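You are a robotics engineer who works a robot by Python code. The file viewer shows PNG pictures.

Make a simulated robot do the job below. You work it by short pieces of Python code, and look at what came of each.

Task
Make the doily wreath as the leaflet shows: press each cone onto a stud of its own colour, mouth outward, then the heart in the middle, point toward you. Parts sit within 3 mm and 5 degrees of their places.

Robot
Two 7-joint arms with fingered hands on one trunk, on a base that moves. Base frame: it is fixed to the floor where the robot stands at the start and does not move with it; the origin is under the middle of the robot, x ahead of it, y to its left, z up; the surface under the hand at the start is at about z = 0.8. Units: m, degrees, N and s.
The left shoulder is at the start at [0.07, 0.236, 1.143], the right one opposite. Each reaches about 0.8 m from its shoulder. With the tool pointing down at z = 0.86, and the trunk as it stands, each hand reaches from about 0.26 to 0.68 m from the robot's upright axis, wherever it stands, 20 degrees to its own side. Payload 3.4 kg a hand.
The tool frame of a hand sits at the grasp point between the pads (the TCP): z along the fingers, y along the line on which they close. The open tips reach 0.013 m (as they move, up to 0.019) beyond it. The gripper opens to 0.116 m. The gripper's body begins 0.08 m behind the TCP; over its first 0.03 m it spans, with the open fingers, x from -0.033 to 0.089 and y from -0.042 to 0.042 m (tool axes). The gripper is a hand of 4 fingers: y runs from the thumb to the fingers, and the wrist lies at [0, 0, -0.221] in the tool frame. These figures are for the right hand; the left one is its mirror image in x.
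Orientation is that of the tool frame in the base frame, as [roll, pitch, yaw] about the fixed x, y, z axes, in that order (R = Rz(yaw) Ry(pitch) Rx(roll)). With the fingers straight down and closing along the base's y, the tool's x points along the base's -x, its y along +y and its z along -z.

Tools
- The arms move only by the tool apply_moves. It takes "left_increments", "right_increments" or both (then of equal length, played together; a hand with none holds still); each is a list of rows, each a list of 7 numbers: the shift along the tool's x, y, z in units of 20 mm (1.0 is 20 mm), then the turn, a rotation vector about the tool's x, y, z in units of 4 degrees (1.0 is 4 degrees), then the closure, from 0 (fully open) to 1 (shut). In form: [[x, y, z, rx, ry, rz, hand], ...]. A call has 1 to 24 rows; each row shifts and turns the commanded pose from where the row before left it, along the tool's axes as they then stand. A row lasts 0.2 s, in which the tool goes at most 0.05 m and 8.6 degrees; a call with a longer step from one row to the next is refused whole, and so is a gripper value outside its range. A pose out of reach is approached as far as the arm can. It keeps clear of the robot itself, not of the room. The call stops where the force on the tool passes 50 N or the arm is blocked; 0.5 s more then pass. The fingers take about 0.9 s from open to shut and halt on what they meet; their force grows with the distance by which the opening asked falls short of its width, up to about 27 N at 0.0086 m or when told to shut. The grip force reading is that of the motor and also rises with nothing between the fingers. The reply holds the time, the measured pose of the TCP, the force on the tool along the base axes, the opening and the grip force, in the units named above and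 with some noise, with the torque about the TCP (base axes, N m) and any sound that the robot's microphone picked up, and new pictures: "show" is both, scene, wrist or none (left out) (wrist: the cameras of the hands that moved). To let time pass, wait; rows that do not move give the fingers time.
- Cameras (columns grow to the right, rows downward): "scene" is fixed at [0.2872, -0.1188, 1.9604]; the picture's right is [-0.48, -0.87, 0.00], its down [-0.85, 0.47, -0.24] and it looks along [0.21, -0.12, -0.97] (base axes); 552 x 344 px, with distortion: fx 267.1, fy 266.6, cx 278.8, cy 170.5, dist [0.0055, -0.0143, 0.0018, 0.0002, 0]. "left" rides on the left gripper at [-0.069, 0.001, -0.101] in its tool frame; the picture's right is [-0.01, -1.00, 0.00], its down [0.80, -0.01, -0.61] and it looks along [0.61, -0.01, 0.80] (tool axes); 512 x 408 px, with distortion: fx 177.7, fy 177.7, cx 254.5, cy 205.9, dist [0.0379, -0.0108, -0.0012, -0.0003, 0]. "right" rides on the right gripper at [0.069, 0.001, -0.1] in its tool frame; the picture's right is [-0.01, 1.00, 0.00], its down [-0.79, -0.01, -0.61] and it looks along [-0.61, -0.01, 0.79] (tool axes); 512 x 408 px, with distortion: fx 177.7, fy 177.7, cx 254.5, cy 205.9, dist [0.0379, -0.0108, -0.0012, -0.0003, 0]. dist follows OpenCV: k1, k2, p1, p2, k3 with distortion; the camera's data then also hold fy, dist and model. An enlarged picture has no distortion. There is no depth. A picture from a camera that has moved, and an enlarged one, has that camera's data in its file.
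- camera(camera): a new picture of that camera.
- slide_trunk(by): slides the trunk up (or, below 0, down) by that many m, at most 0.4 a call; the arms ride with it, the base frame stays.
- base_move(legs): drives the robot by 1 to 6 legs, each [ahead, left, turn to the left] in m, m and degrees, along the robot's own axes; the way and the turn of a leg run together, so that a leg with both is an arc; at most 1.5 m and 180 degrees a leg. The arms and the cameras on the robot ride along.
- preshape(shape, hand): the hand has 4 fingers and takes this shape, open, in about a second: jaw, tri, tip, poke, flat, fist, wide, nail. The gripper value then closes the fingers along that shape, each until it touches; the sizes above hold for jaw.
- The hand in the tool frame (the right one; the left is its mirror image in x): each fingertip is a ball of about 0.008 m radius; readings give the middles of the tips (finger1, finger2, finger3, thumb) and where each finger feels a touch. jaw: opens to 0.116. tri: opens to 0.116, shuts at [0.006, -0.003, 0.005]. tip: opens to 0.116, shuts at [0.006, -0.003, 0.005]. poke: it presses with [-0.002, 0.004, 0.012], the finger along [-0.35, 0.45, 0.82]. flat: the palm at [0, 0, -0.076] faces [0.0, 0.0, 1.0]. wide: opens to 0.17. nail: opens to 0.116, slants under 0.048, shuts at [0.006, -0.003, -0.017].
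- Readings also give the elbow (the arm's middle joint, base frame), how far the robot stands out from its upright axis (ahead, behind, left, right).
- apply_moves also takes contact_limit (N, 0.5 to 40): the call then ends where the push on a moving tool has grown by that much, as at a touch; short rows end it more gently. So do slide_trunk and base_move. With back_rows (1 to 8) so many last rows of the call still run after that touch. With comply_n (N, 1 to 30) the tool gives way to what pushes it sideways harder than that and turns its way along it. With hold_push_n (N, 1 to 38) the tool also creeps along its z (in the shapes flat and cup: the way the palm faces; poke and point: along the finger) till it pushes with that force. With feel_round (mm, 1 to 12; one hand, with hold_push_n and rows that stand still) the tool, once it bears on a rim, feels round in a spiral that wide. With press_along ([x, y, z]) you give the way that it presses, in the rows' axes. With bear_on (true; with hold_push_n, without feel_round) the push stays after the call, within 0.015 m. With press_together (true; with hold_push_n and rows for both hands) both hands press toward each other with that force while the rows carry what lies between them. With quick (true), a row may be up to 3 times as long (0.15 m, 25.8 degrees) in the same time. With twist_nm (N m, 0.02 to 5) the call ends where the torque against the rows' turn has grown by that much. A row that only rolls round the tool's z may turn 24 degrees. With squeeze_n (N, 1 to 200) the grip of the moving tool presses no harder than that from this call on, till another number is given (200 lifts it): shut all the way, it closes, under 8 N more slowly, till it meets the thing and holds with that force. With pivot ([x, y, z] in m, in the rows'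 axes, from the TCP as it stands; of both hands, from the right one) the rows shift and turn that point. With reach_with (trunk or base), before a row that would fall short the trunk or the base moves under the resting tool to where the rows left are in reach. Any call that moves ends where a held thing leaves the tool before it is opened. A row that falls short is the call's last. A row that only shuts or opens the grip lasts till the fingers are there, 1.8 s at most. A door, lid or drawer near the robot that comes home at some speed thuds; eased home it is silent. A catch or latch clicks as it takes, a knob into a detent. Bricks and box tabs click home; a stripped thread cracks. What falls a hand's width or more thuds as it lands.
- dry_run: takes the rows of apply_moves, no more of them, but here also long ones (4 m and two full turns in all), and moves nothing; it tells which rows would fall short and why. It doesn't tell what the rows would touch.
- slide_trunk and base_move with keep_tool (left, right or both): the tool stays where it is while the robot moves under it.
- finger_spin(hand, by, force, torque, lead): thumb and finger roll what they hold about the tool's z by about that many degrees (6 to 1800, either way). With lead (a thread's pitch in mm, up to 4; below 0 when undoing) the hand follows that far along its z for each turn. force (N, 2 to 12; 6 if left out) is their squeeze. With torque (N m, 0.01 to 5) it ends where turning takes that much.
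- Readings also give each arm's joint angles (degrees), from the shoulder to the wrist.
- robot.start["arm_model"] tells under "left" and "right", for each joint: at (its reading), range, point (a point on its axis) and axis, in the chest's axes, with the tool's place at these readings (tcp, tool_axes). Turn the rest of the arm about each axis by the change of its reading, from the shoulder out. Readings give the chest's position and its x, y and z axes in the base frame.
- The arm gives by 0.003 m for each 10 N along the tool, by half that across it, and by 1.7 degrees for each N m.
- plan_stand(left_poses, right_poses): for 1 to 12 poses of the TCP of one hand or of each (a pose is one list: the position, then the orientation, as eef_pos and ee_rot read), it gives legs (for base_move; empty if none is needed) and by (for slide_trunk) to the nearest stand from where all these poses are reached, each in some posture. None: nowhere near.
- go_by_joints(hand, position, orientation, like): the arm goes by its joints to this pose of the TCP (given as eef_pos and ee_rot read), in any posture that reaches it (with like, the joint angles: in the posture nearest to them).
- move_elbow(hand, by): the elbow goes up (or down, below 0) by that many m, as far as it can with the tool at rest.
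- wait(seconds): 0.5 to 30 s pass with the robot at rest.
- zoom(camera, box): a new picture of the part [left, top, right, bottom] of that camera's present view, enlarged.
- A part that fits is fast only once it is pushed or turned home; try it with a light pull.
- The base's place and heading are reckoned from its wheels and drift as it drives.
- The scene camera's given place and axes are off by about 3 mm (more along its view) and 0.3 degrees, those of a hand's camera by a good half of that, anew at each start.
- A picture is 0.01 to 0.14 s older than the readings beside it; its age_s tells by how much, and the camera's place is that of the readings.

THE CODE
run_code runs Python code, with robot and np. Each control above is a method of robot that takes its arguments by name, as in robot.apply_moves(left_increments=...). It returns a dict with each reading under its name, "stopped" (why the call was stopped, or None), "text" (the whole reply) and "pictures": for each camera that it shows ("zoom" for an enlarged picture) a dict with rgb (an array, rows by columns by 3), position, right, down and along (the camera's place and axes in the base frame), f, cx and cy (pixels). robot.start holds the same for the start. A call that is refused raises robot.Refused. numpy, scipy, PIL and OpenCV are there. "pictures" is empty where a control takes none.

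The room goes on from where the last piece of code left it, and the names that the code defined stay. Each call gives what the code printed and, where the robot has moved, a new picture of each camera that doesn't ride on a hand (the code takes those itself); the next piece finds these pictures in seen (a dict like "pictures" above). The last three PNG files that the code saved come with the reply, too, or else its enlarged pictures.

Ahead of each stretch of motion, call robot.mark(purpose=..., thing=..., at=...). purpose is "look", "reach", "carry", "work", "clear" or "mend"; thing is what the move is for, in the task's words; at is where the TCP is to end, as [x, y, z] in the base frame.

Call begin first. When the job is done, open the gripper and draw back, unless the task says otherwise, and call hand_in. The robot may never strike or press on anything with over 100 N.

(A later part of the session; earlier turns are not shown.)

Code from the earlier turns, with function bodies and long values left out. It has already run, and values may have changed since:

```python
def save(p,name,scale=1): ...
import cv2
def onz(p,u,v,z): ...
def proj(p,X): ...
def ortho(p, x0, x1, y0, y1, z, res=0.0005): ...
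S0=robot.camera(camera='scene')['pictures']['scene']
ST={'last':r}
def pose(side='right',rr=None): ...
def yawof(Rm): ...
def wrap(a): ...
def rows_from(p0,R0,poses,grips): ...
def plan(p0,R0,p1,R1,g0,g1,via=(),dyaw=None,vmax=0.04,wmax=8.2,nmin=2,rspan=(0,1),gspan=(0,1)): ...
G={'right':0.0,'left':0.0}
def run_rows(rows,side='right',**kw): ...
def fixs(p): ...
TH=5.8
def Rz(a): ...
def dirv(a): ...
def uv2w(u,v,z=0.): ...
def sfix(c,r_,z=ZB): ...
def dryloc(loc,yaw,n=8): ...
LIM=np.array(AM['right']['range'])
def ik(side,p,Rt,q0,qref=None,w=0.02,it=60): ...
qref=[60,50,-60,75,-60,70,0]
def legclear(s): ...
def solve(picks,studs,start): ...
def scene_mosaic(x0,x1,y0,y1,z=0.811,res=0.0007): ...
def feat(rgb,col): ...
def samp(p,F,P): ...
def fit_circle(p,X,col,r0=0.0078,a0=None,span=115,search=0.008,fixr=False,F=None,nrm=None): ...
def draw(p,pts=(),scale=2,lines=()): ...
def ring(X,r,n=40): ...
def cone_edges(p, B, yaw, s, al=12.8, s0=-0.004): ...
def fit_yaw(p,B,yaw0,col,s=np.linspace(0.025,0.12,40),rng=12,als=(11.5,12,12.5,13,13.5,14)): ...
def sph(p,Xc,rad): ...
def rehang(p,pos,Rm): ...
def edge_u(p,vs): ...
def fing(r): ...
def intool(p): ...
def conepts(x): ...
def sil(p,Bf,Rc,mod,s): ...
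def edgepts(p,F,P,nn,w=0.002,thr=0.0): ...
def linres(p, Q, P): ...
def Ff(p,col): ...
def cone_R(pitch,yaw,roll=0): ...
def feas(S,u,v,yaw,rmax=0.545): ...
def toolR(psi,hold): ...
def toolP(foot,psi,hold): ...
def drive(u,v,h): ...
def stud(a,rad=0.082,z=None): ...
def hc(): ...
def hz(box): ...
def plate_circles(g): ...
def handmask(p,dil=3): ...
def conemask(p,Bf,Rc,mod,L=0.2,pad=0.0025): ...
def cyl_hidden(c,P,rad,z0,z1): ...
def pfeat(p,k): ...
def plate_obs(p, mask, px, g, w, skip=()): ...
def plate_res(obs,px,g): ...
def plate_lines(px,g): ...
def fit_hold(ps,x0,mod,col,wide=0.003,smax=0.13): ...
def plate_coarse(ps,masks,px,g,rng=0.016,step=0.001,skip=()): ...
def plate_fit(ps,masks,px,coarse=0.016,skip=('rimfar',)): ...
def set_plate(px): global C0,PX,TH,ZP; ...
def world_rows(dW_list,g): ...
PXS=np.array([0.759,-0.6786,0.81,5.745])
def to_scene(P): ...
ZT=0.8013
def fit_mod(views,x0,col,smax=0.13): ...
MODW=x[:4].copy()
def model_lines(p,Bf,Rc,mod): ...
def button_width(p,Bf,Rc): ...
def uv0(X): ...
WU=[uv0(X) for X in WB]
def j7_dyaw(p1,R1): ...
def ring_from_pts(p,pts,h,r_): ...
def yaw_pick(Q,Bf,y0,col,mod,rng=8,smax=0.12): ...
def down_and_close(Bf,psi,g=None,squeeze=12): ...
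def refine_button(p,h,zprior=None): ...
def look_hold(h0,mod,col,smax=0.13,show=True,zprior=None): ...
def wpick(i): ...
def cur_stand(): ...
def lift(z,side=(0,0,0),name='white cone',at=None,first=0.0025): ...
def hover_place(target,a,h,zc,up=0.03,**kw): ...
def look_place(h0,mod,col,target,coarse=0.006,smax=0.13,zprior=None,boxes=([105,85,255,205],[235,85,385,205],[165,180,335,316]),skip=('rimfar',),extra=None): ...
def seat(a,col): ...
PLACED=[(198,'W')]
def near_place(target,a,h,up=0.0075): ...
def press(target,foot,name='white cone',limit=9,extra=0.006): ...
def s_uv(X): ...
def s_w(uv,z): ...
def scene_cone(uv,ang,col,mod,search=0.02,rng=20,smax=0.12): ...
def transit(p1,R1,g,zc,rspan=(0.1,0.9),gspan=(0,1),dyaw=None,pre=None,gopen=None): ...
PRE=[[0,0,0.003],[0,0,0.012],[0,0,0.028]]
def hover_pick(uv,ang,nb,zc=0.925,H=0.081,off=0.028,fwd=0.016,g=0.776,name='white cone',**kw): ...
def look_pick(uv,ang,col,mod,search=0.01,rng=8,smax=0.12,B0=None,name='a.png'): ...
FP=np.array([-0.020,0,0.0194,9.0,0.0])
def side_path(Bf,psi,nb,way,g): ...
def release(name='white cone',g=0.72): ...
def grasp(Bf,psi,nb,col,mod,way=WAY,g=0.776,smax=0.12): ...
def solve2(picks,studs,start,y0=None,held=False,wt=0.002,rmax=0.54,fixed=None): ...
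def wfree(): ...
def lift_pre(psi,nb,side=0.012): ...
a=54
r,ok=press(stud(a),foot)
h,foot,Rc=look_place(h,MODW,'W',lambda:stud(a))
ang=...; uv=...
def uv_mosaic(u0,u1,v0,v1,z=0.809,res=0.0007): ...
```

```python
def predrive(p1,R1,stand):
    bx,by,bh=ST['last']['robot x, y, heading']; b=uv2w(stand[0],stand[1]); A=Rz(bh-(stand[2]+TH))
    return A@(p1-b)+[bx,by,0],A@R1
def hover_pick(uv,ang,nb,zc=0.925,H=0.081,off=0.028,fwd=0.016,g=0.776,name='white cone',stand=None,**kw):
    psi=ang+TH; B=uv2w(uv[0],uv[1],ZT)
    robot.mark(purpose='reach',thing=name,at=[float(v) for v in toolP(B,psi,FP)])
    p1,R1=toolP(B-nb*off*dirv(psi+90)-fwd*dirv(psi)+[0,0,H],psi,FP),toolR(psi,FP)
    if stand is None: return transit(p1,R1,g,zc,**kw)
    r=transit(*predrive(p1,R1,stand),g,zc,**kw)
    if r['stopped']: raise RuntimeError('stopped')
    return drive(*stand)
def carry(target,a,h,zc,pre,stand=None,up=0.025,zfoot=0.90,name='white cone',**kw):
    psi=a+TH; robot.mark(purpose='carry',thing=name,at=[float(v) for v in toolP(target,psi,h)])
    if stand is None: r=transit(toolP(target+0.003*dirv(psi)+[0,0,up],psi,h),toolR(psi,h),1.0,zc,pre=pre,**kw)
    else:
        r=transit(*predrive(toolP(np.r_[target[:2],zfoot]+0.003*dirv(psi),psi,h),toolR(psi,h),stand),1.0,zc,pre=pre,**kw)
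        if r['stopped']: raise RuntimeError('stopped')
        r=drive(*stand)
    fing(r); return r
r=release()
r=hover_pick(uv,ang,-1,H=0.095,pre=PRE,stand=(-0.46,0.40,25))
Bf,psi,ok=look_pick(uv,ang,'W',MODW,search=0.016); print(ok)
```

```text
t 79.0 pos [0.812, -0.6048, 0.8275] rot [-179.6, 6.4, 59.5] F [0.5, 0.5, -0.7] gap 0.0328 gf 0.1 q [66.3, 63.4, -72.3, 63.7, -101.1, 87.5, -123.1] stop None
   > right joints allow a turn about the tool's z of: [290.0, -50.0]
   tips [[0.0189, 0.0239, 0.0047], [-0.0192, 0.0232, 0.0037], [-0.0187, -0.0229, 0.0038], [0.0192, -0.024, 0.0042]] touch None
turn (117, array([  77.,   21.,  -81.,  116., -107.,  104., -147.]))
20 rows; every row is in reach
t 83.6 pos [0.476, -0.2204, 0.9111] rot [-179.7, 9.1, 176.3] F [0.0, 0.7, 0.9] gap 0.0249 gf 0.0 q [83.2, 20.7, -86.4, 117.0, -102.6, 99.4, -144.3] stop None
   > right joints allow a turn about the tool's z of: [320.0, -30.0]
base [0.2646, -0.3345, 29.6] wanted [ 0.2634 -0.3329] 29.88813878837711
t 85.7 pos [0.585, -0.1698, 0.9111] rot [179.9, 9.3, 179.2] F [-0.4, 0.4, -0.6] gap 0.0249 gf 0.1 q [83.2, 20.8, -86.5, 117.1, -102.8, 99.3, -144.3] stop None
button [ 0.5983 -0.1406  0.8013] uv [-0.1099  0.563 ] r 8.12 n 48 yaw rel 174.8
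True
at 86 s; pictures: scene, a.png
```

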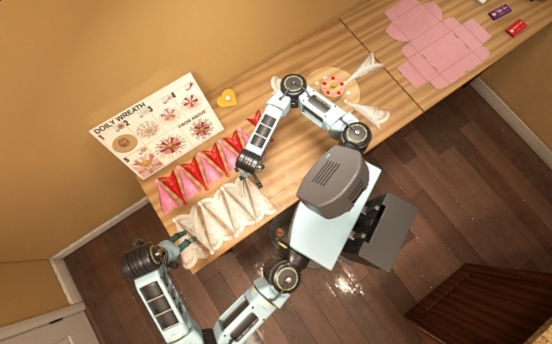

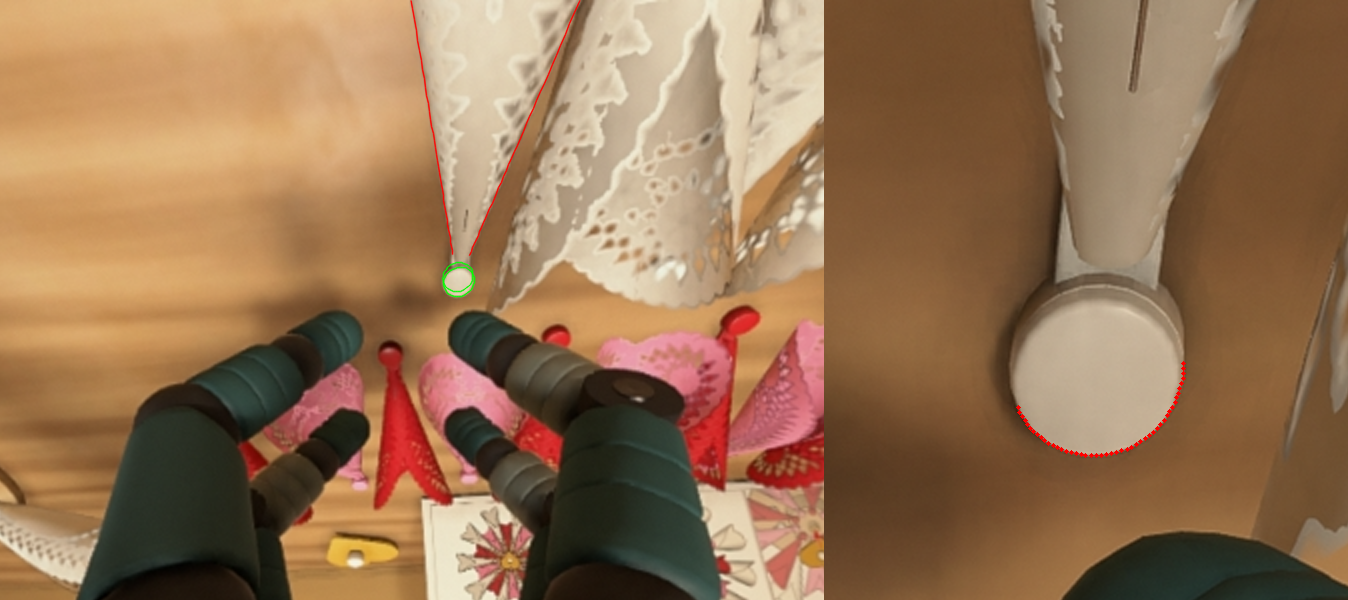

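```python
FP=np.array([-0.0185,0,0.0197,9.0,0.0])
WAY=[(-31,86,12),(-32,62,5),(-27,42,0),(-19,33,0),(-10,31,0),(-2,29.5,0),(3,25,0),(1,19,0),(0,15,0)]
r=grasp(Bf,psi,-1,'W',MODW,way=WAY)
h=look_hold(FP+[0.001,0,0,0,0],MODW,'W')
save(uv_mosaic(-0.36,0.0,0.5,1.02,res=0.0008),'c.png')
```

```text
t 88.6 pos [0.579, -0.1407, 0.8255] rot [-179.8, 9.3, 179.6] F [-0.8, -0.1, 0.4] gap 0.0249 gf 0.0 q [76.4, 14.6, -95.7, 107.6, -113.1, 90.8, -145.3] stop None
   > right joints allow a turn about the tool's z of: [330.0, -30.0]
   tips [[0.0188, 0.0212, 0.0054], [-0.0181, 0.0222, 0.0052], [-0.0195, -0.0205, 0.0058], [0.0189, -0.0213, 0.0047]] touch None
button [ 0.6    -0.1395  0.8013] uv [-0.1082  0.564 ] r 8.04 n 48 yaw rel 173.5
t 90.2 pos [0.5783, -0.139, 0.8175] rot [179.8, 8.7, 178.5] F [0.3, -0.2, 1.8] gap 0.0255 gf 0.1 q [75.6, 14.3, -96.0, 106.3, -113.5, 89.7, -144.8] stop stopped in row 6 (right hand): the force on the tool changed by as much as was asked; the commanded pose now lies on the row's line, as far along as the tool got
   > right_touch: [[0.0237, 0.0237, 0.0138], -, -, [0.0238, -0.0233, 0.0138]]
   > right joints allow a turn about the tool's z of: [340.0, -30.0]
   > stopped in row 6 (right hand): the force on the tool changed by as much as was asked; the commanded pose now lies on the row's line, as far along as the tool got
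   touch z 0.8175 planned 0.8179
t 91.6 pos [0.579, -0.1392, 0.818] rot [180.0, 8.8, 178.5] F [0.1, -0.5, 0.6] gap 0.0145 gf 10.0 q [75.7, 14.3, -96.0, 106.3, -113.5, 89.8, -144.8] stop None
   > right_touch: [-, [-0.0167, 0.0055, 0.0116], [-0.0172, -0.0072, 0.0119], -]
   > right joints allow a turn about the tool's z of: [340.0, -30.0]
   tips [[0.0187, 0.018, 0.003], [-0.0183, 0.0069, 0.0056], [-0.019, -0.0076, 0.0058], [0.0186, -0.0185, 0.0041]] touch [None, [-0.0167, 0.0055, 0.0116], [-0.0172, -0.0072, 0.0119], None]
hold [-0.0162  0.0005  0.0198  7.9381 -0.8454] 0.11 -> [-0.0154  0.0004  0.0198] seam 0.047 width 17.05 ok True z by width 0.0194
at 92 s; pictures: scene, b.png, a.png, c.png
```

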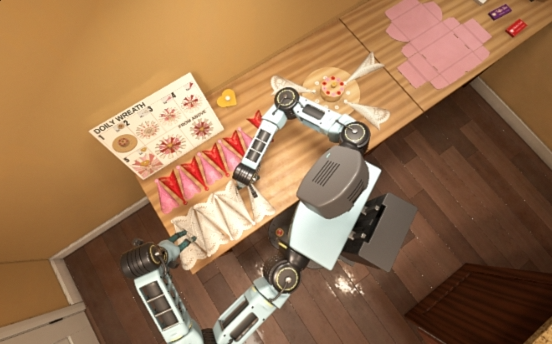

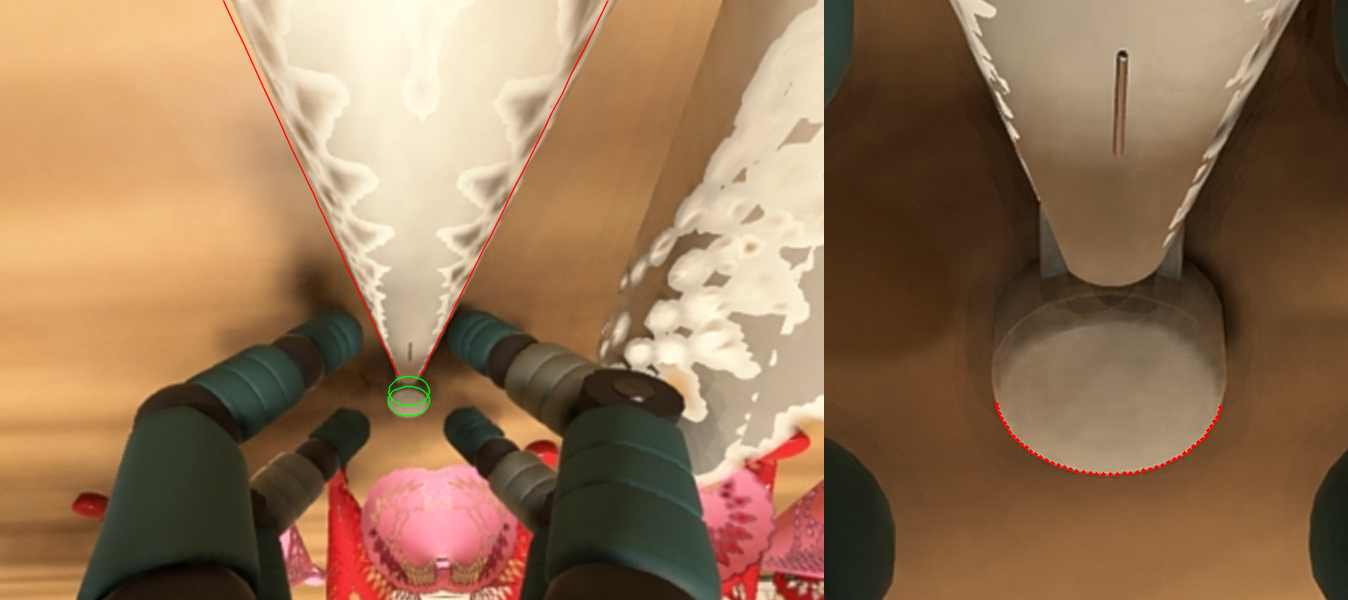

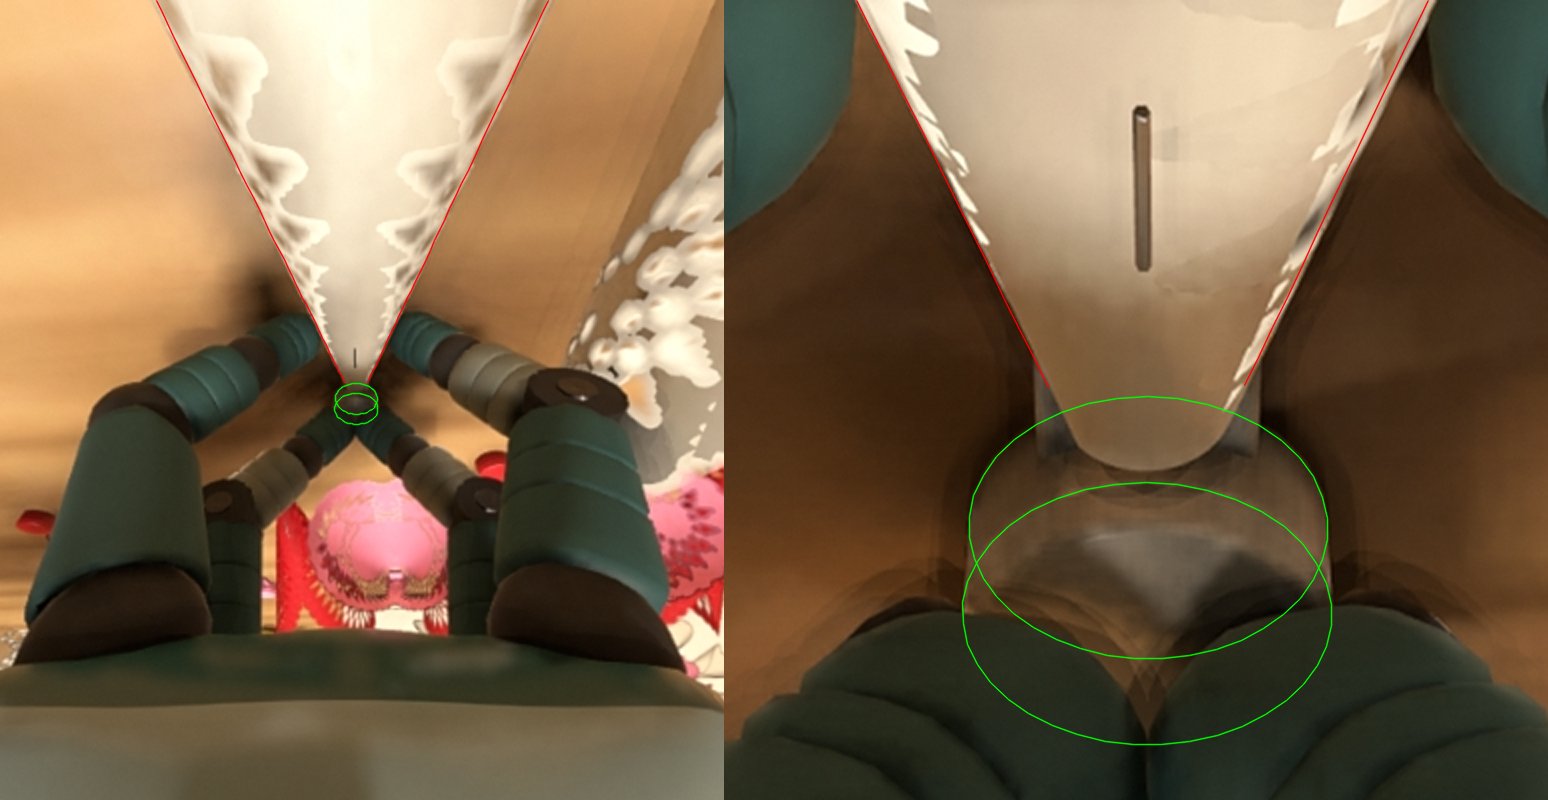

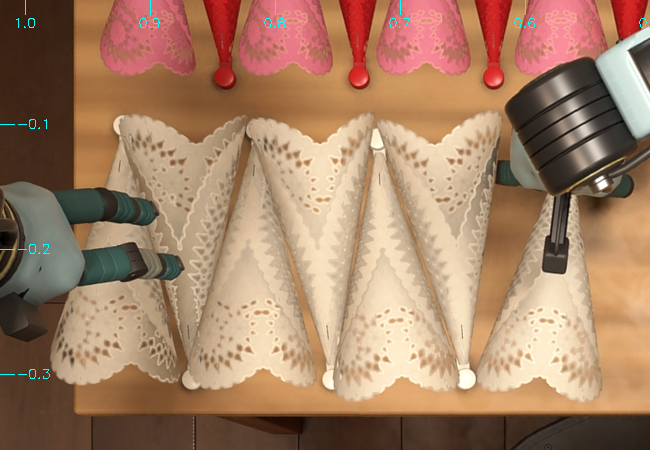

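```python
r=run_rows(world_rows([[0,0,0.001],[0,0,0],[0,0,0]],1.0),squeeze_n=16); fing(r)
h=look_hold(h,MODW,'W')
```

```text
t 92.6 pos [0.5774, -0.1386, 0.819] rot [180.0, 8.7, 178.5] F [0.8, 0.3, -1.4] gap 0.0137 gf 16.1 q [75.8, 14.2, -95.9, 106.4, -113.3, 89.9, -144.9] stop None
   > right_touch: [[0.0198, 0.01, 0.003], -, -, [0.0201, -0.0103, 0.0033]]
   > right joints allow a turn about the tool's z of: [330.0, -30.0]
   tips [[0.0188, 0.0148, 0.0041], [-0.0192, 0.0048, 0.0032], [-0.0195, -0.0068, 0.0033], [0.019, -0.0152, 0.0031]] touch [[0.0198, 0.01, 0.003], None, None, [0.0201, -0.0103, 0.0033]]
hold [-0.0149  0.0002  0.02   10.5551 -1.0525] 0.11 -> [-0.0141  0.0003  0.02  ] seam 0.040 width 17.05 ok True z by width 0.0196
at 93 s; pictures: scene, a.png
```

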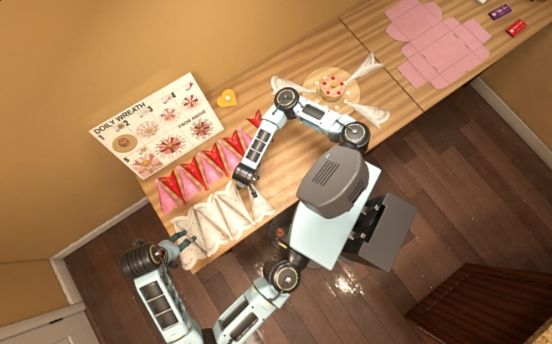

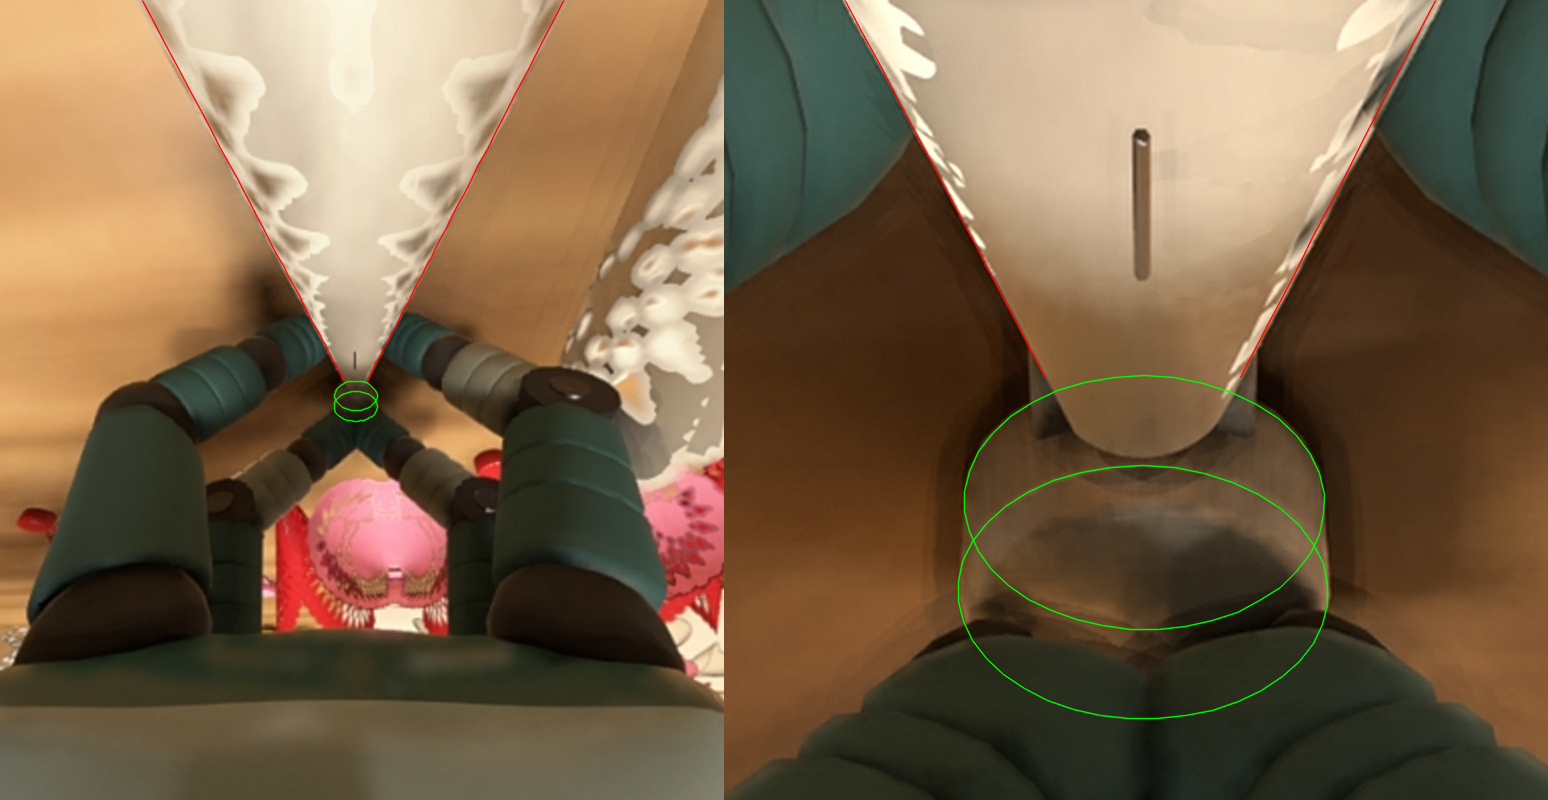

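```python
FP=np.array([-0.0198,0,0.0200,9.0,0.0])
def down_and_close(Bf,psi,g=None,squeeze=14):
    g=G['right'] if g is None else g
    p0,R0=pose(); Rt=toolR(psi,FP); tp=toolP(Bf,psi,FP)
    n=max(1,int(np.ceil((p0[2]-tp[2]-0.002)/0.005)))
    ps=[(p0+(tp+[0,0,0.001]-p0)*(k+1)/n,Rt) for k in range(n)]+[(tp+[0,0,z],Rt) for z in (-0.001,-0.0025,-0.004,-0.0055)]
    r=run_rows(rows_from(p0,R0,ps,[g]*len(ps)),contact_limit=2.5); print('   touch z',r['right_eef_pos'][2],'planned',round(tp[2],4))
    r=run_rows(world_rows([[0,0,0.0012]],g+0.02)+[[0,0,0,0,0,0,1.0]]*3,squeeze_n=squeeze); fing(r); return r
WU[9]=np.array([-0.10,0.925]); WU[8]=np.array([-0.303,0.87]); WU[7]=np.array([-0.105,0.80]); WU[6]=np.array([-0.303,0.72]); WU[5]=np.array([-0.11,0.66]); WU[4]=np.array([-0.303,0.58])
solve2([wpick(i) for i in (9,8,7,6,5,4)],wfree(),cur_stand(),held=True)
```

```text
cost 6.18
pick [-0.46  0.4  24.71] [0 0 0] -> stud 306 [-0.46  0.4  24.71] [  0.28  -0.69 -45.17]
pick [-0.7  0.8 15. ] [  0.56  -0.02 153.55] -> stud 162 [-0.62  0.65 15.  ] [ 0.31 -0.71 84.02]
pick [-0.62  0.65 25.  ] [ 0.43  0.04 12.5 ] -> stud 126 [-0.62  0.65 25.  ] [  0.26  -0.72 128.  ]
pick [-0.7   0.75  5.  ] [  0.54   0.   147.91] -> stud 234 [-0.5   0.55 15.  ] [ 0.23 -0.75  0.25]
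pick [-0.54  0.55 25.  ] [ 0.34  0.03 29.53] -> stud 18 [-0.46  0.5  25.  ] [   0.34   -0.66 -109.53]
pick [-0.46  0.5  25.  ] [   0.33    0.02 -150.64] -> stud 90 [-0.54  0.4  25.  ] [   0.38   -0.47 -140.33]
pick [-0.54  0.4  25.  ] [ 0.34  0.04 28.98] -> stud 342 [-0.5  0.4 25. ] [  0.39  -0.67 -75.86]
at 93 s; pictures: none, as the robot has not moved
```

```python
print('rear edge uv',s_uv(onz(fixs(S0),340,18,ZT)),s_uv(onz(fixs(S0),250,70,ZT)))
a=342
r=carry(stud(a),a,h,0.935,lift_pre(psi,-1))
h,foot,Rc=look_place(h,MODW,'W',lambda:stud(a),coarse=0.015)
```

```text
rear edge uv [ 0.3238 -0.3134] [0.3304 0.2487]
turn (169, array([ 127.,   89., -143.,   66.,  -80.,   86.,  -73.]))
28 rows; right hand would fall short: row 5, 6, 7, 8, 9, 10, 11, 12, 13, 14 (row 5: joint 7 at its end (1 is at the shoulder); short by 0.04 m and 12.0 degrees; another posture of the arm reaches the last pose; with reach_with the robot looks for a place from which the rows are in reach)
Traceback (most recent call last):
  File "code69", line 4, in <module>
    r=carry(stud(a),a,h,0.935,lift_pre(psi,-1))
  File "code65", line 15, in carry
    if stand is None: r=transit(toolP(target+0.003*dirv(psi)+[0,0,up],psi,h),toolR(psi,h),1.0,zc,pre=pre,**kw)
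                        ~~~~~~~^^^^^^^^^^^^^^^^^^^^^^^^^^^^^^^^^^^^^^^^^^^^^^^^^^^^^^^^^^^^^^^^^^^^^^^^^^^^^^^
  File "code58", line 24, in transit
    if not t.startswith('every'): raise RuntimeError('out of reach')
                                  ^^^^^^^^^^^^^^^^^^^^^^^^^^^^^^^^^^
RuntimeError: out of reach
at 93 s; pictures: scene
```

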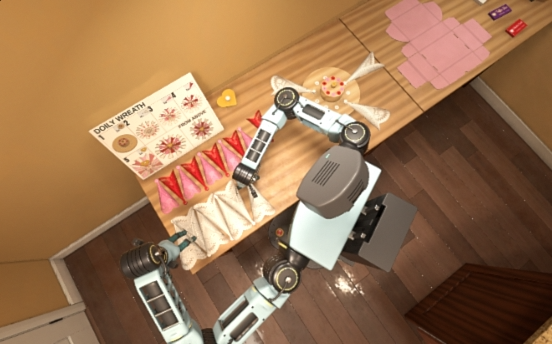

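```python
def j7_dyaw(p1,R1):
    global LIM
    ch=np.array(ST['last']['chest position']); A=np.array(ST['last']['chest axes']).T
    q0=np.array(ST['last']['right_joint angles']); p0,R0=pose(); d0=wrap(yawof(R1)-yawof(R0)); L0=LIM.copy(); LIM=LIM.copy(); LIM[6]=[-999,999]
    try:
        ps,_=plan(p0,R0,np.array(p1),R1,0,0,dyaw=d0,vmax=0.06,wmax=20); q=q0.copy()
        for p,Rm in ps: q,e,_=ik('right',A.T@(p-ch),A.T@Rm,q,qref,it=14)
    finally: LIM=L0
    k=int(np.round(q[6]/360)); q[6]-=360*k; print('turn',round(d0+360*k),np.round(q),round(e,4)); return d0+360*k
r=carry(stud(a),a,h,0.935,lift_pre(psi,-1))
h,foot,Rc=look_place(h,MODW,'W',lambda:stud(a),coarse=0.015)
```

```text
turn -191 [ 53.  90. -67.  66. -81.  87. -73.] 0.0
30 rows; every row is in reach
t 100.4 pos [0.8574, -0.715, 0.8504] rot [-179.7, 10.6, -12.1] F [-0.6, 0.4, -0.8] gap 0.0138 gf 16.5 q [75.0, 90.1, -89.4, 67.1, -80.7, 86.7, -72.3] stop None
   > right_touch: [[0.0198, 0.0099, 0.0027], -, -, [0.0203, -0.0096, 0.0031]]
   > right joints allow a turn about the tool's z of: [240.0, -100.0]
   tips [[0.0193, 0.0144, 0.0036], [-0.0192, 0.0048, 0.0032], [-0.0195, -0.0068, 0.0033], [0.019, -0.0152, 0.0031]] touch [[0.0198, 0.0099, 0.0027], None, None, [0.0203, -0.0096, 0.0031]]
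hold [-0.0131  0.0005  0.0201 11.4172 -0.4047] 0.13 -> [-0.0129  0.0007  0.0194] seam 0.094 width 17.10 ok True z by width 0.0189
plate [ 0.7556 -0.6945  0.809   4.6586] 0.062 211 moved [-0.2 -2.3 -0.8]
foot - stud (along, left, up) mm [ 5.54  2.51 24.69] cone yaw rel plate 342.8 pitch 0.8 roll 0.2
at 100 s; pictures: scene, a.png
```

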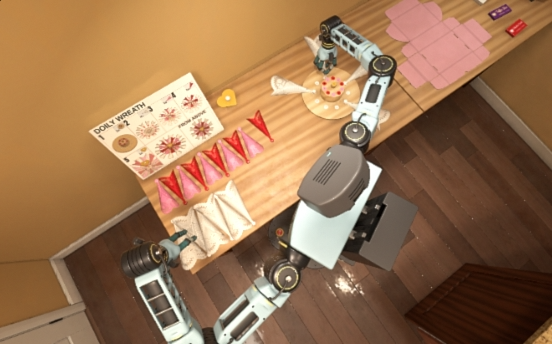

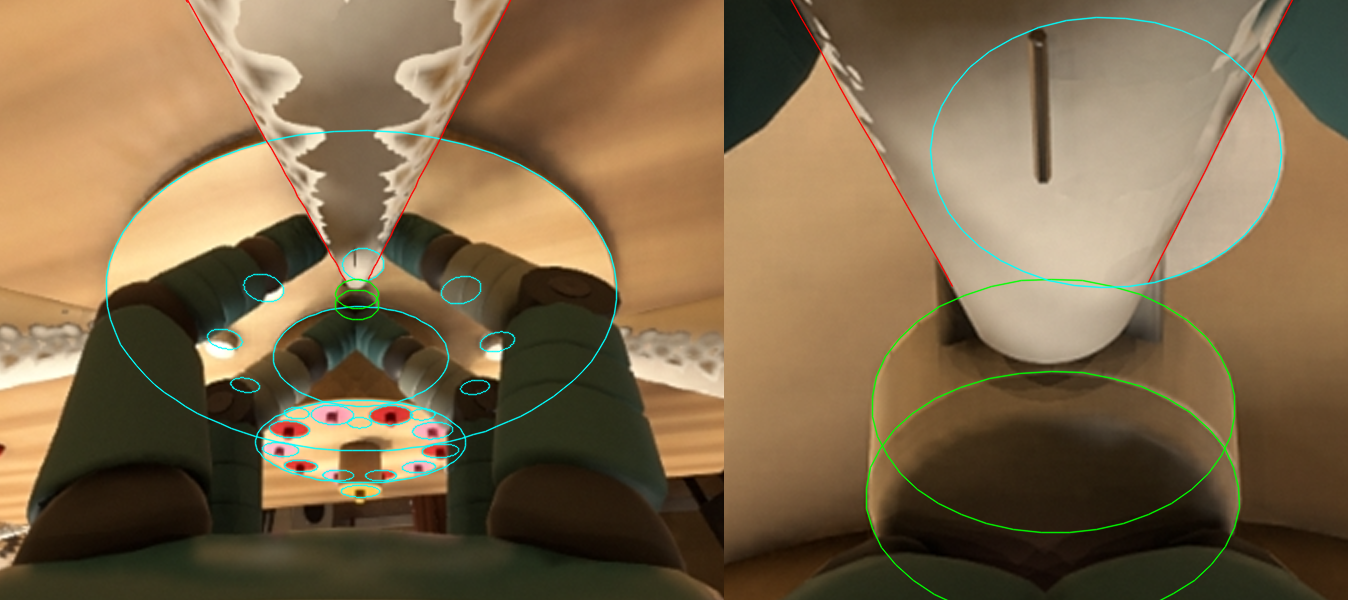

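```python
def finish(a,col,h,mod,name='white cone',smax=0.13,coarse=0.006,**kw):
    tg=lambda:seat(a,col)
    r=near_place(tg(),a,h)
    h,foot,Rc=look_place(h,mod,col,tg,smax=smax,coarse=coarse,**kw)
    d=foot-tg()
    if np.hypot(*d[:2])>0.004 or abs(wrap(yawof(Rc)-TH-a))>1.8 or not 0.004<d[2]<0.011: print('NOT PRESSED'); return h,foot,False
    r,ok=press(tg(),foot,name); print('SNAP',ok)
    h,foot,Rc=look_place(h,mod,col,tg,smax=smax,**kw)
    if ok: PLACED.append((a,col))
    return h,foot,ok
h,foot,ok=finish(a,'W',h,MODW)
if ok: uv,ang=scene_cone(WU[9],180,'W',MODW,search=0.012)
```

```text
t 101.3 pos [0.8514, -0.7171, 0.8334] rot [-179.7, 11.2, -12.7] F [0.2, -0.1, 0.0] gap 0.0138 gf 15.8 q [72.9, 90.1, -90.9, 67.0, -78.9, 83.9, -72.4] stop None
   > right_touch: [[0.0198, 0.0097, 0.0025], -, -, [0.0201, -0.0099, 0.0028]]
   > right joints allow a turn about the tool's z of: [240.0, -100.0]
hold [-0.013   0.0007  0.0194 11.2692 -0.1389] 0.09 -> [-0.0127  0.0007  0.0192] seam 0.101 width 17.00 ok True z by width 0.0190
plate [ 0.7555 -0.6945  0.8094  4.6243] 0.055 231 moved [-0.1  0.   0.5]
foot - stud (along, left, up) mm [ 0.26 -0.63  7.6 ] cone yaw rel plate 342.5 pitch 0.1 roll 0.3
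t 103.3 pos [0.8515, -0.7161, 0.8291] rot [-179.9, 11.3, -12.7] F [1.1, -0.6, 2.5] gap 0.0139 gf 16.0 q [72.2, 89.7, -91.0, 66.8, -78.7, 83.4, -72.3] stop stopped in row 8 (right hand): the force on the tool changed by as much as was asked; the commanded pose now lies on the row's line, as far along as the tool got
   > right_touch: [[0.0204, 0.0109, 0.0027], -, -, [0.0191, -0.0106, 0.0028]]
   > right joints allow a turn about the tool's z of: [240.0, -100.0]
   > stopped in row 8 (right hand): the force on the tool changed by as much as was asked; the commanded pose now lies on the row's line, as far along as the tool got
   tips [[0.0193, 0.0144, 0.0036], [-0.0192, 0.0048, 0.0032], [-0.0195, -0.0068, 0.0033], [0.019, -0.0152, 0.0031]] touch [[0.0204, 0.0109, 0.0027], None, None, [0.0191, -0.0106, 0.0028]]
SNAP False
hold [-0.0129  0.0006  0.0191 11.1936 -0.0821] 0.07 -> [-0.0126  0.0007  0.019 ] seam 0.098 width 17.00 ok True z by width 0.0187
plate [ 0.7564 -0.6944  0.8094  4.7105] 0.049 215 moved [ 0.8  0.1 -0. ]
foot - stud (along, left, up) mm [-0.48 -0.02  3.56] cone yaw rel plate 342.5 pitch -0.1 roll 0.1
at 103 s; pictures: scene, a.png
```

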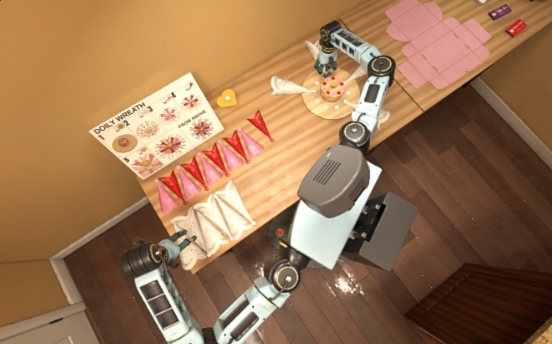

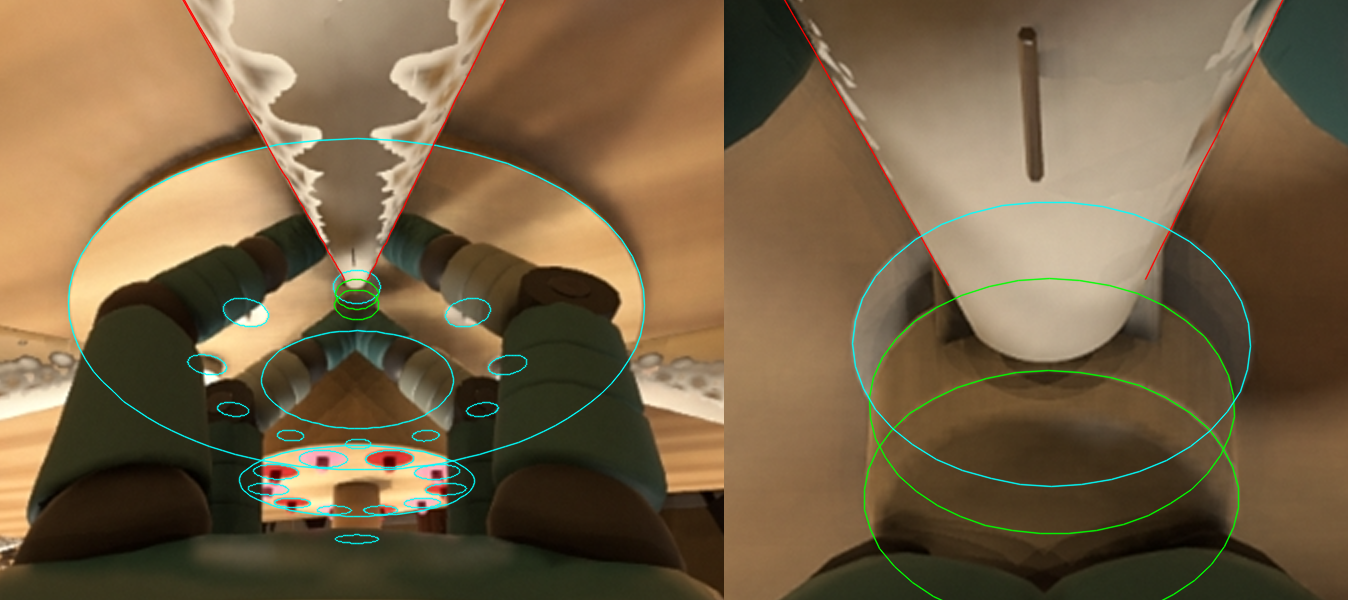

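```python
r,ok=press(stud(a),foot,limit=15,extra=0.008); print('SNAP',ok)
h,foot,Rc=look_place(h,MODW,'W',lambda:stud(a))
if ok: PLACED.append((a,'W')); uv,ang=scene_cone(WU[9],180,'W',MODW,search=0.012)
```

```text
t 105.7 pos [0.8497, -0.7178, 0.8261] rot [-179.9, 11.5, -12.7] F [1.3, 0.6, 4.4] gap 0.0142 gf 16.1 q [71.6, 89.0, -90.9, 65.7, -78.4, 83.2, -72.8] stop stopped in row 9 (right hand): the force on the tool changed by as much as was asked; the commanded pose now lies on the row's line, as far along as the tool got
   > right_touch: [[0.0206, 0.01, 0.0029], -, -, [0.0199, -0.0107, 0.0026]]
   > right joints allow a turn about the tool's z of: [240.0, -100.0]
   > heard: snap
   > stopped in row 9 (right hand): the force on the tool changed by as much as was asked; the commanded pose now lies on the row's line, as far along as the tool got
   tips [[0.0193, 0.0144, 0.0036], [-0.0192, 0.0048, 0.0032], [-0.0196, -0.0044, 0.0028], [0.019, -0.0152, 0.0031]] touch [[0.0206, 0.01, 0.0029], None, None, [0.0199, -0.0107, 0.0026]]
SNAP True
hold [-0.0124  0.0007  0.0191 11.3023 -0.0634] 0.12 -> [-0.0126  0.0009  0.0196] seam 0.095 width 16.80 ok True z by width 0.0200
plate [ 0.7539 -0.6961  0.8094  4.6391] 0.057 215 moved [-2.5 -1.7 -0.1]
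foot - stud (along, left, up) mm [-0.   -0.05  0.07] cone yaw rel plate 342.6 pitch -0.2 roll 0.1
scene: uv [-0.0991  0.9219] ang 182.0 score 0.22
at 106 s; pictures: scene, a.png, b.png
```

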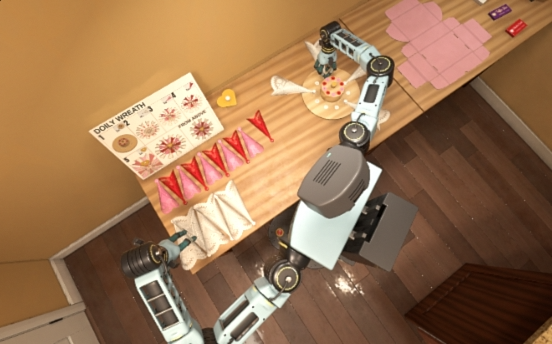

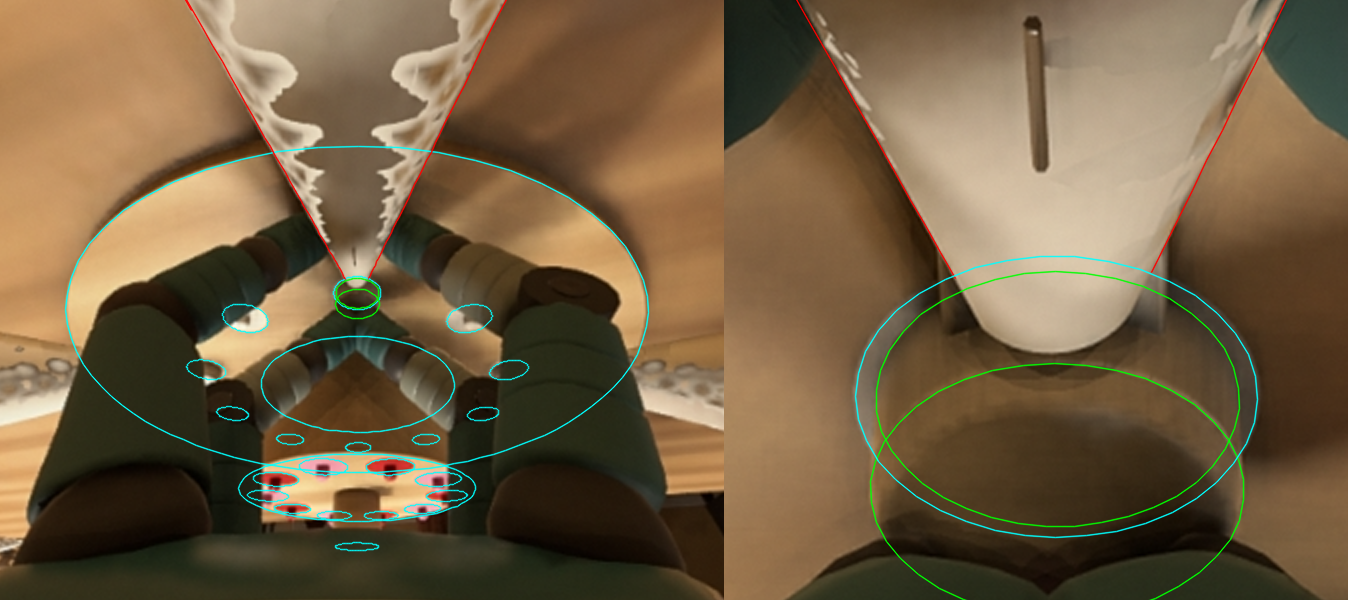

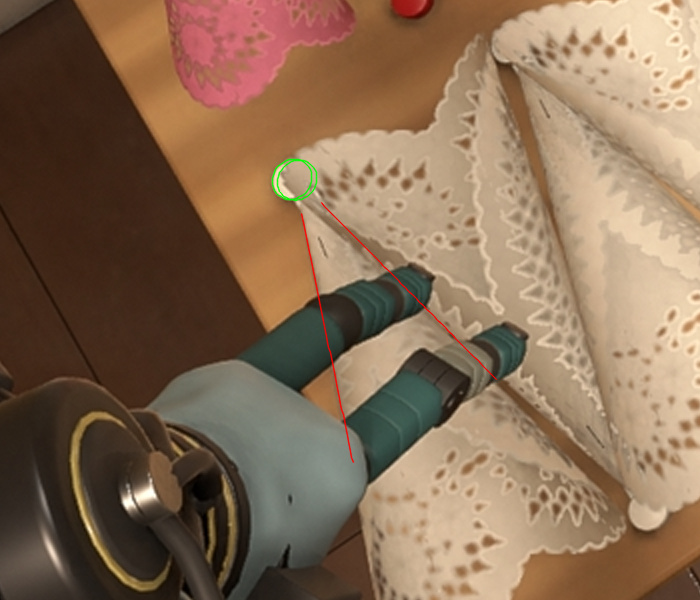

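```python
print('left wall',s_uv(onz(fixs(S0),62,262,0)),s_uv(onz(fixs(S0),85,318,0)))
press.__defaults__=('white cone',13,0.007)
r=release()
r=hover_pick(uv,180,+1,H=0.105,pre=PRE,stand=(-0.69,0.80,13),zc=0.935)
Bf,psi,ok=look_pick(uv,180,'W',MODW,search=0.02); print(ok)
```

```text
left wall [0.3163 1.9183] [-0.1006  1.9379]
t 108.1 pos [0.8495, -0.718, 0.827] rot [179.8, 11.4, -12.8] F [0.1, -0.4, 0.0] gap 0.0326 gf 0.1 q [71.6, 89.4, -90.8, 66.4, -78.7, 83.2, -72.5] stop None
   > right joints allow a turn about the tool's z of: [240.0, -100.0]
   tips [[0.0188, 0.0239, 0.005], [-0.0187, 0.0242, 0.0053], [-0.0192, -0.024, 0.0056], [0.0188, -0.0241, 0.0044]] touch None
turn -151 [ 90.  -7. -91.  38. -97.  85. 148.] 0.0
24 rows; every row is in reach
t 114.4 pos [0.786, -0.0246, 0.9285] rot [179.7, 9.3, -163.6] F [0.8, 0.6, 0.1] gap 0.026 gf 0.1 q [88.1, -4.9, -84.2, 41.0, -103.5, 87.3, 149.1] stop None
   > right joints allow a turn about the tool's z of: [20.0, -320.0]
base [-0.0088, 0.0588, 18.1] wanted [0.0014 0.0455] 17.639097462782704
t 117.3 pos [0.5685, 0.2531, 0.9281] rot [179.7, 9.1, -175.4] F [-0.2, -0.3, -0.5] gap 0.026 gf 0.0 q [88.1, -4.6, -84.1, 41.2, -103.5, 87.3, 149.0] stop None
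button [0.5746 0.2238 0.8013] uv [-0.1043  0.9314] r 8.08 n 48 yaw rel 181.5
True
at 117 s; pictures: scene, a.png
```

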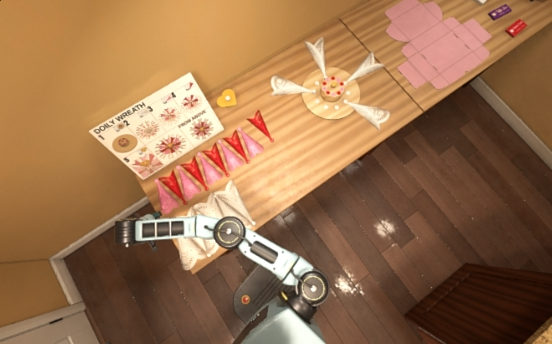

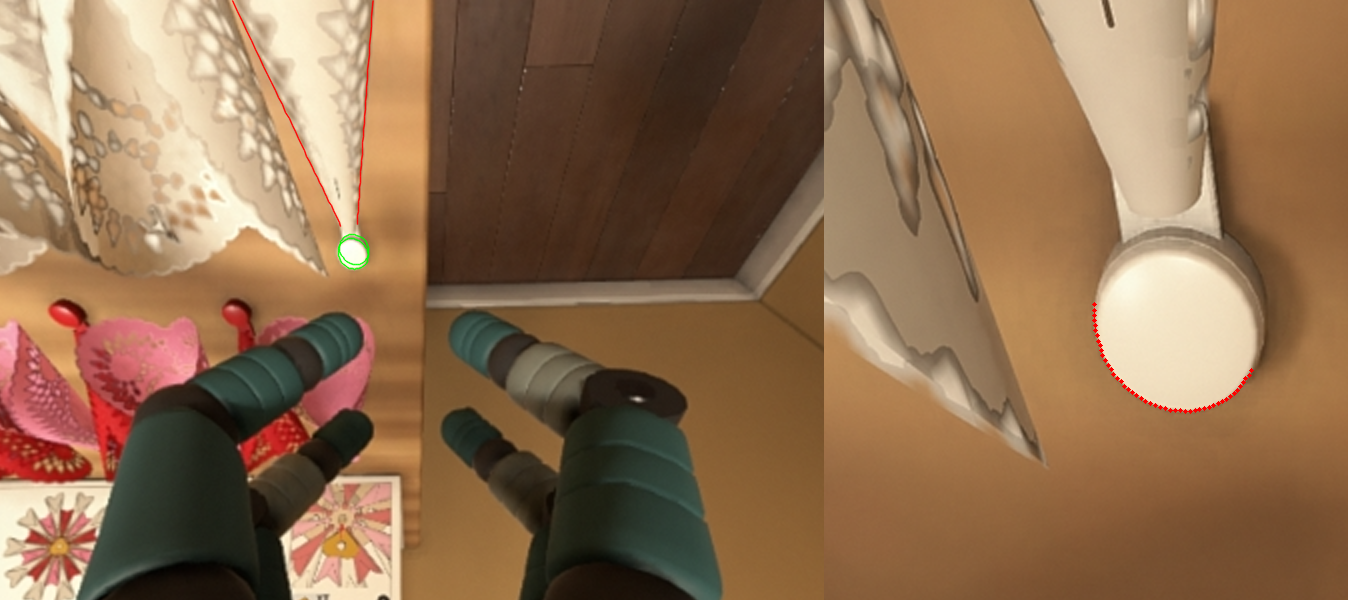

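```python
def grasp(Bf,psi,nb,col,mod,way=WAY,g=0.776,smax=0.12,squeeze=14):
    rows=side_path(Bf,psi,nb,way,g); t=robot.dry_run(right_increments=rows+[[0,0,0.5,0,0,0,rows[-1][6]]])['text']
    if not t.startswith('every'): raise RuntimeError(t)
    r=run_rows(rows); fing(r)
    if r['stopped'] or abs(r['right_contact_force'][2])>3: raise RuntimeError('contact')
    Bf2,psi2,ok=look_pick(None,psi-TH,col,mod,search=0.005,B0=Bf,rng=4,name='b.png',smax=smax)
    if not ok or np.linalg.norm(Bf2-Bf)>0.006: raise RuntimeError('button fit')
    return down_and_close(Bf2,psi2,squeeze=squeeze)
r=grasp(Bf,psi,+1,'W',MODW,way=[(-31,102,15)]+WAY[:1]+WAY[1:])
h=look_hold(FP+[0.002,0,0,0,0],MODW,'W')
```

```text
t 119.9 pos [0.5526, 0.2206, 0.8246] rot [179.9, 9.2, -173.9] F [0.2, 0.7, 0.5] gap 0.0259 gf 0.0 q [78.0, 4.8, -89.3, 55.9, -108.1, 78.8, 154.9] stop None
   > right joints allow a turn about the tool's z of: [20.0, -320.0]
   tips [[0.0189, 0.0214, 0.0058], [-0.0193, 0.0196, 0.0043], [-0.0188, -0.0207, 0.004], [0.0184, -0.0211, 0.0048]] touch None
button [0.5751 0.2248 0.8013] uv [-0.1037  0.9323] r 7.92 n 48 yaw rel 181.8
t 121.4 pos [0.5508, 0.2198, 0.8176] rot [179.8, 9.0, -173.4] F [-0.3, 0.2, 0.4] gap 0.0265 gf 0.0 q [77.3, 4.0, -89.6, 54.5, -108.3, 78.0, 153.9] stop stopped in row 4 (right hand): the force on the tool changed by as much as was asked; the commanded pose now lies on the row's line, as far along as the tool got
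   > right joints allow a turn about the tool's z of: [20.0, -320.0]
   > stopped in row 4 (right hand): the force on the tool changed by as much as was asked; the commanded pose now lies on the row's line, as far along as the tool got
   touch z 0.8176 planned 0.818
t 123.1 pos [0.5521, 0.2215, 0.8202] rot [179.8, 9.1, -173.4] F [0.8, 0.3, 1.5] gap 0.012 gf 5.1 q [77.4, 4.0, -89.6, 54.5, -108.3, 78.1, 154.0] stop None
   > right_touch: [[0.0196, 0.0112, 0.0039], -, -, [0.0205, -0.0118, 0.0045]]
   > right joints allow a turn about the tool's z of: [20.0, -320.0]
   tips [[0.0185, 0.0174, 0.0052], [-0.0191, 0.0067, 0.0046], [-0.0194, -0.0058, 0.0048], [0.019, -0.0173, 0.0052]] touch [[0.0196, 0.0112, 0.0039], None, None, [0.0205, -0.0118, 0.0045]]
hold [-0.0182  0.0012  0.0198  8.6265  1.3545] 0.12 -> [-0.0182  0.0012  0.0205] seam 0.117 width 16.80 ok True z by width 0.0209
at 123 s; pictures: scene, b.png, a.png
```

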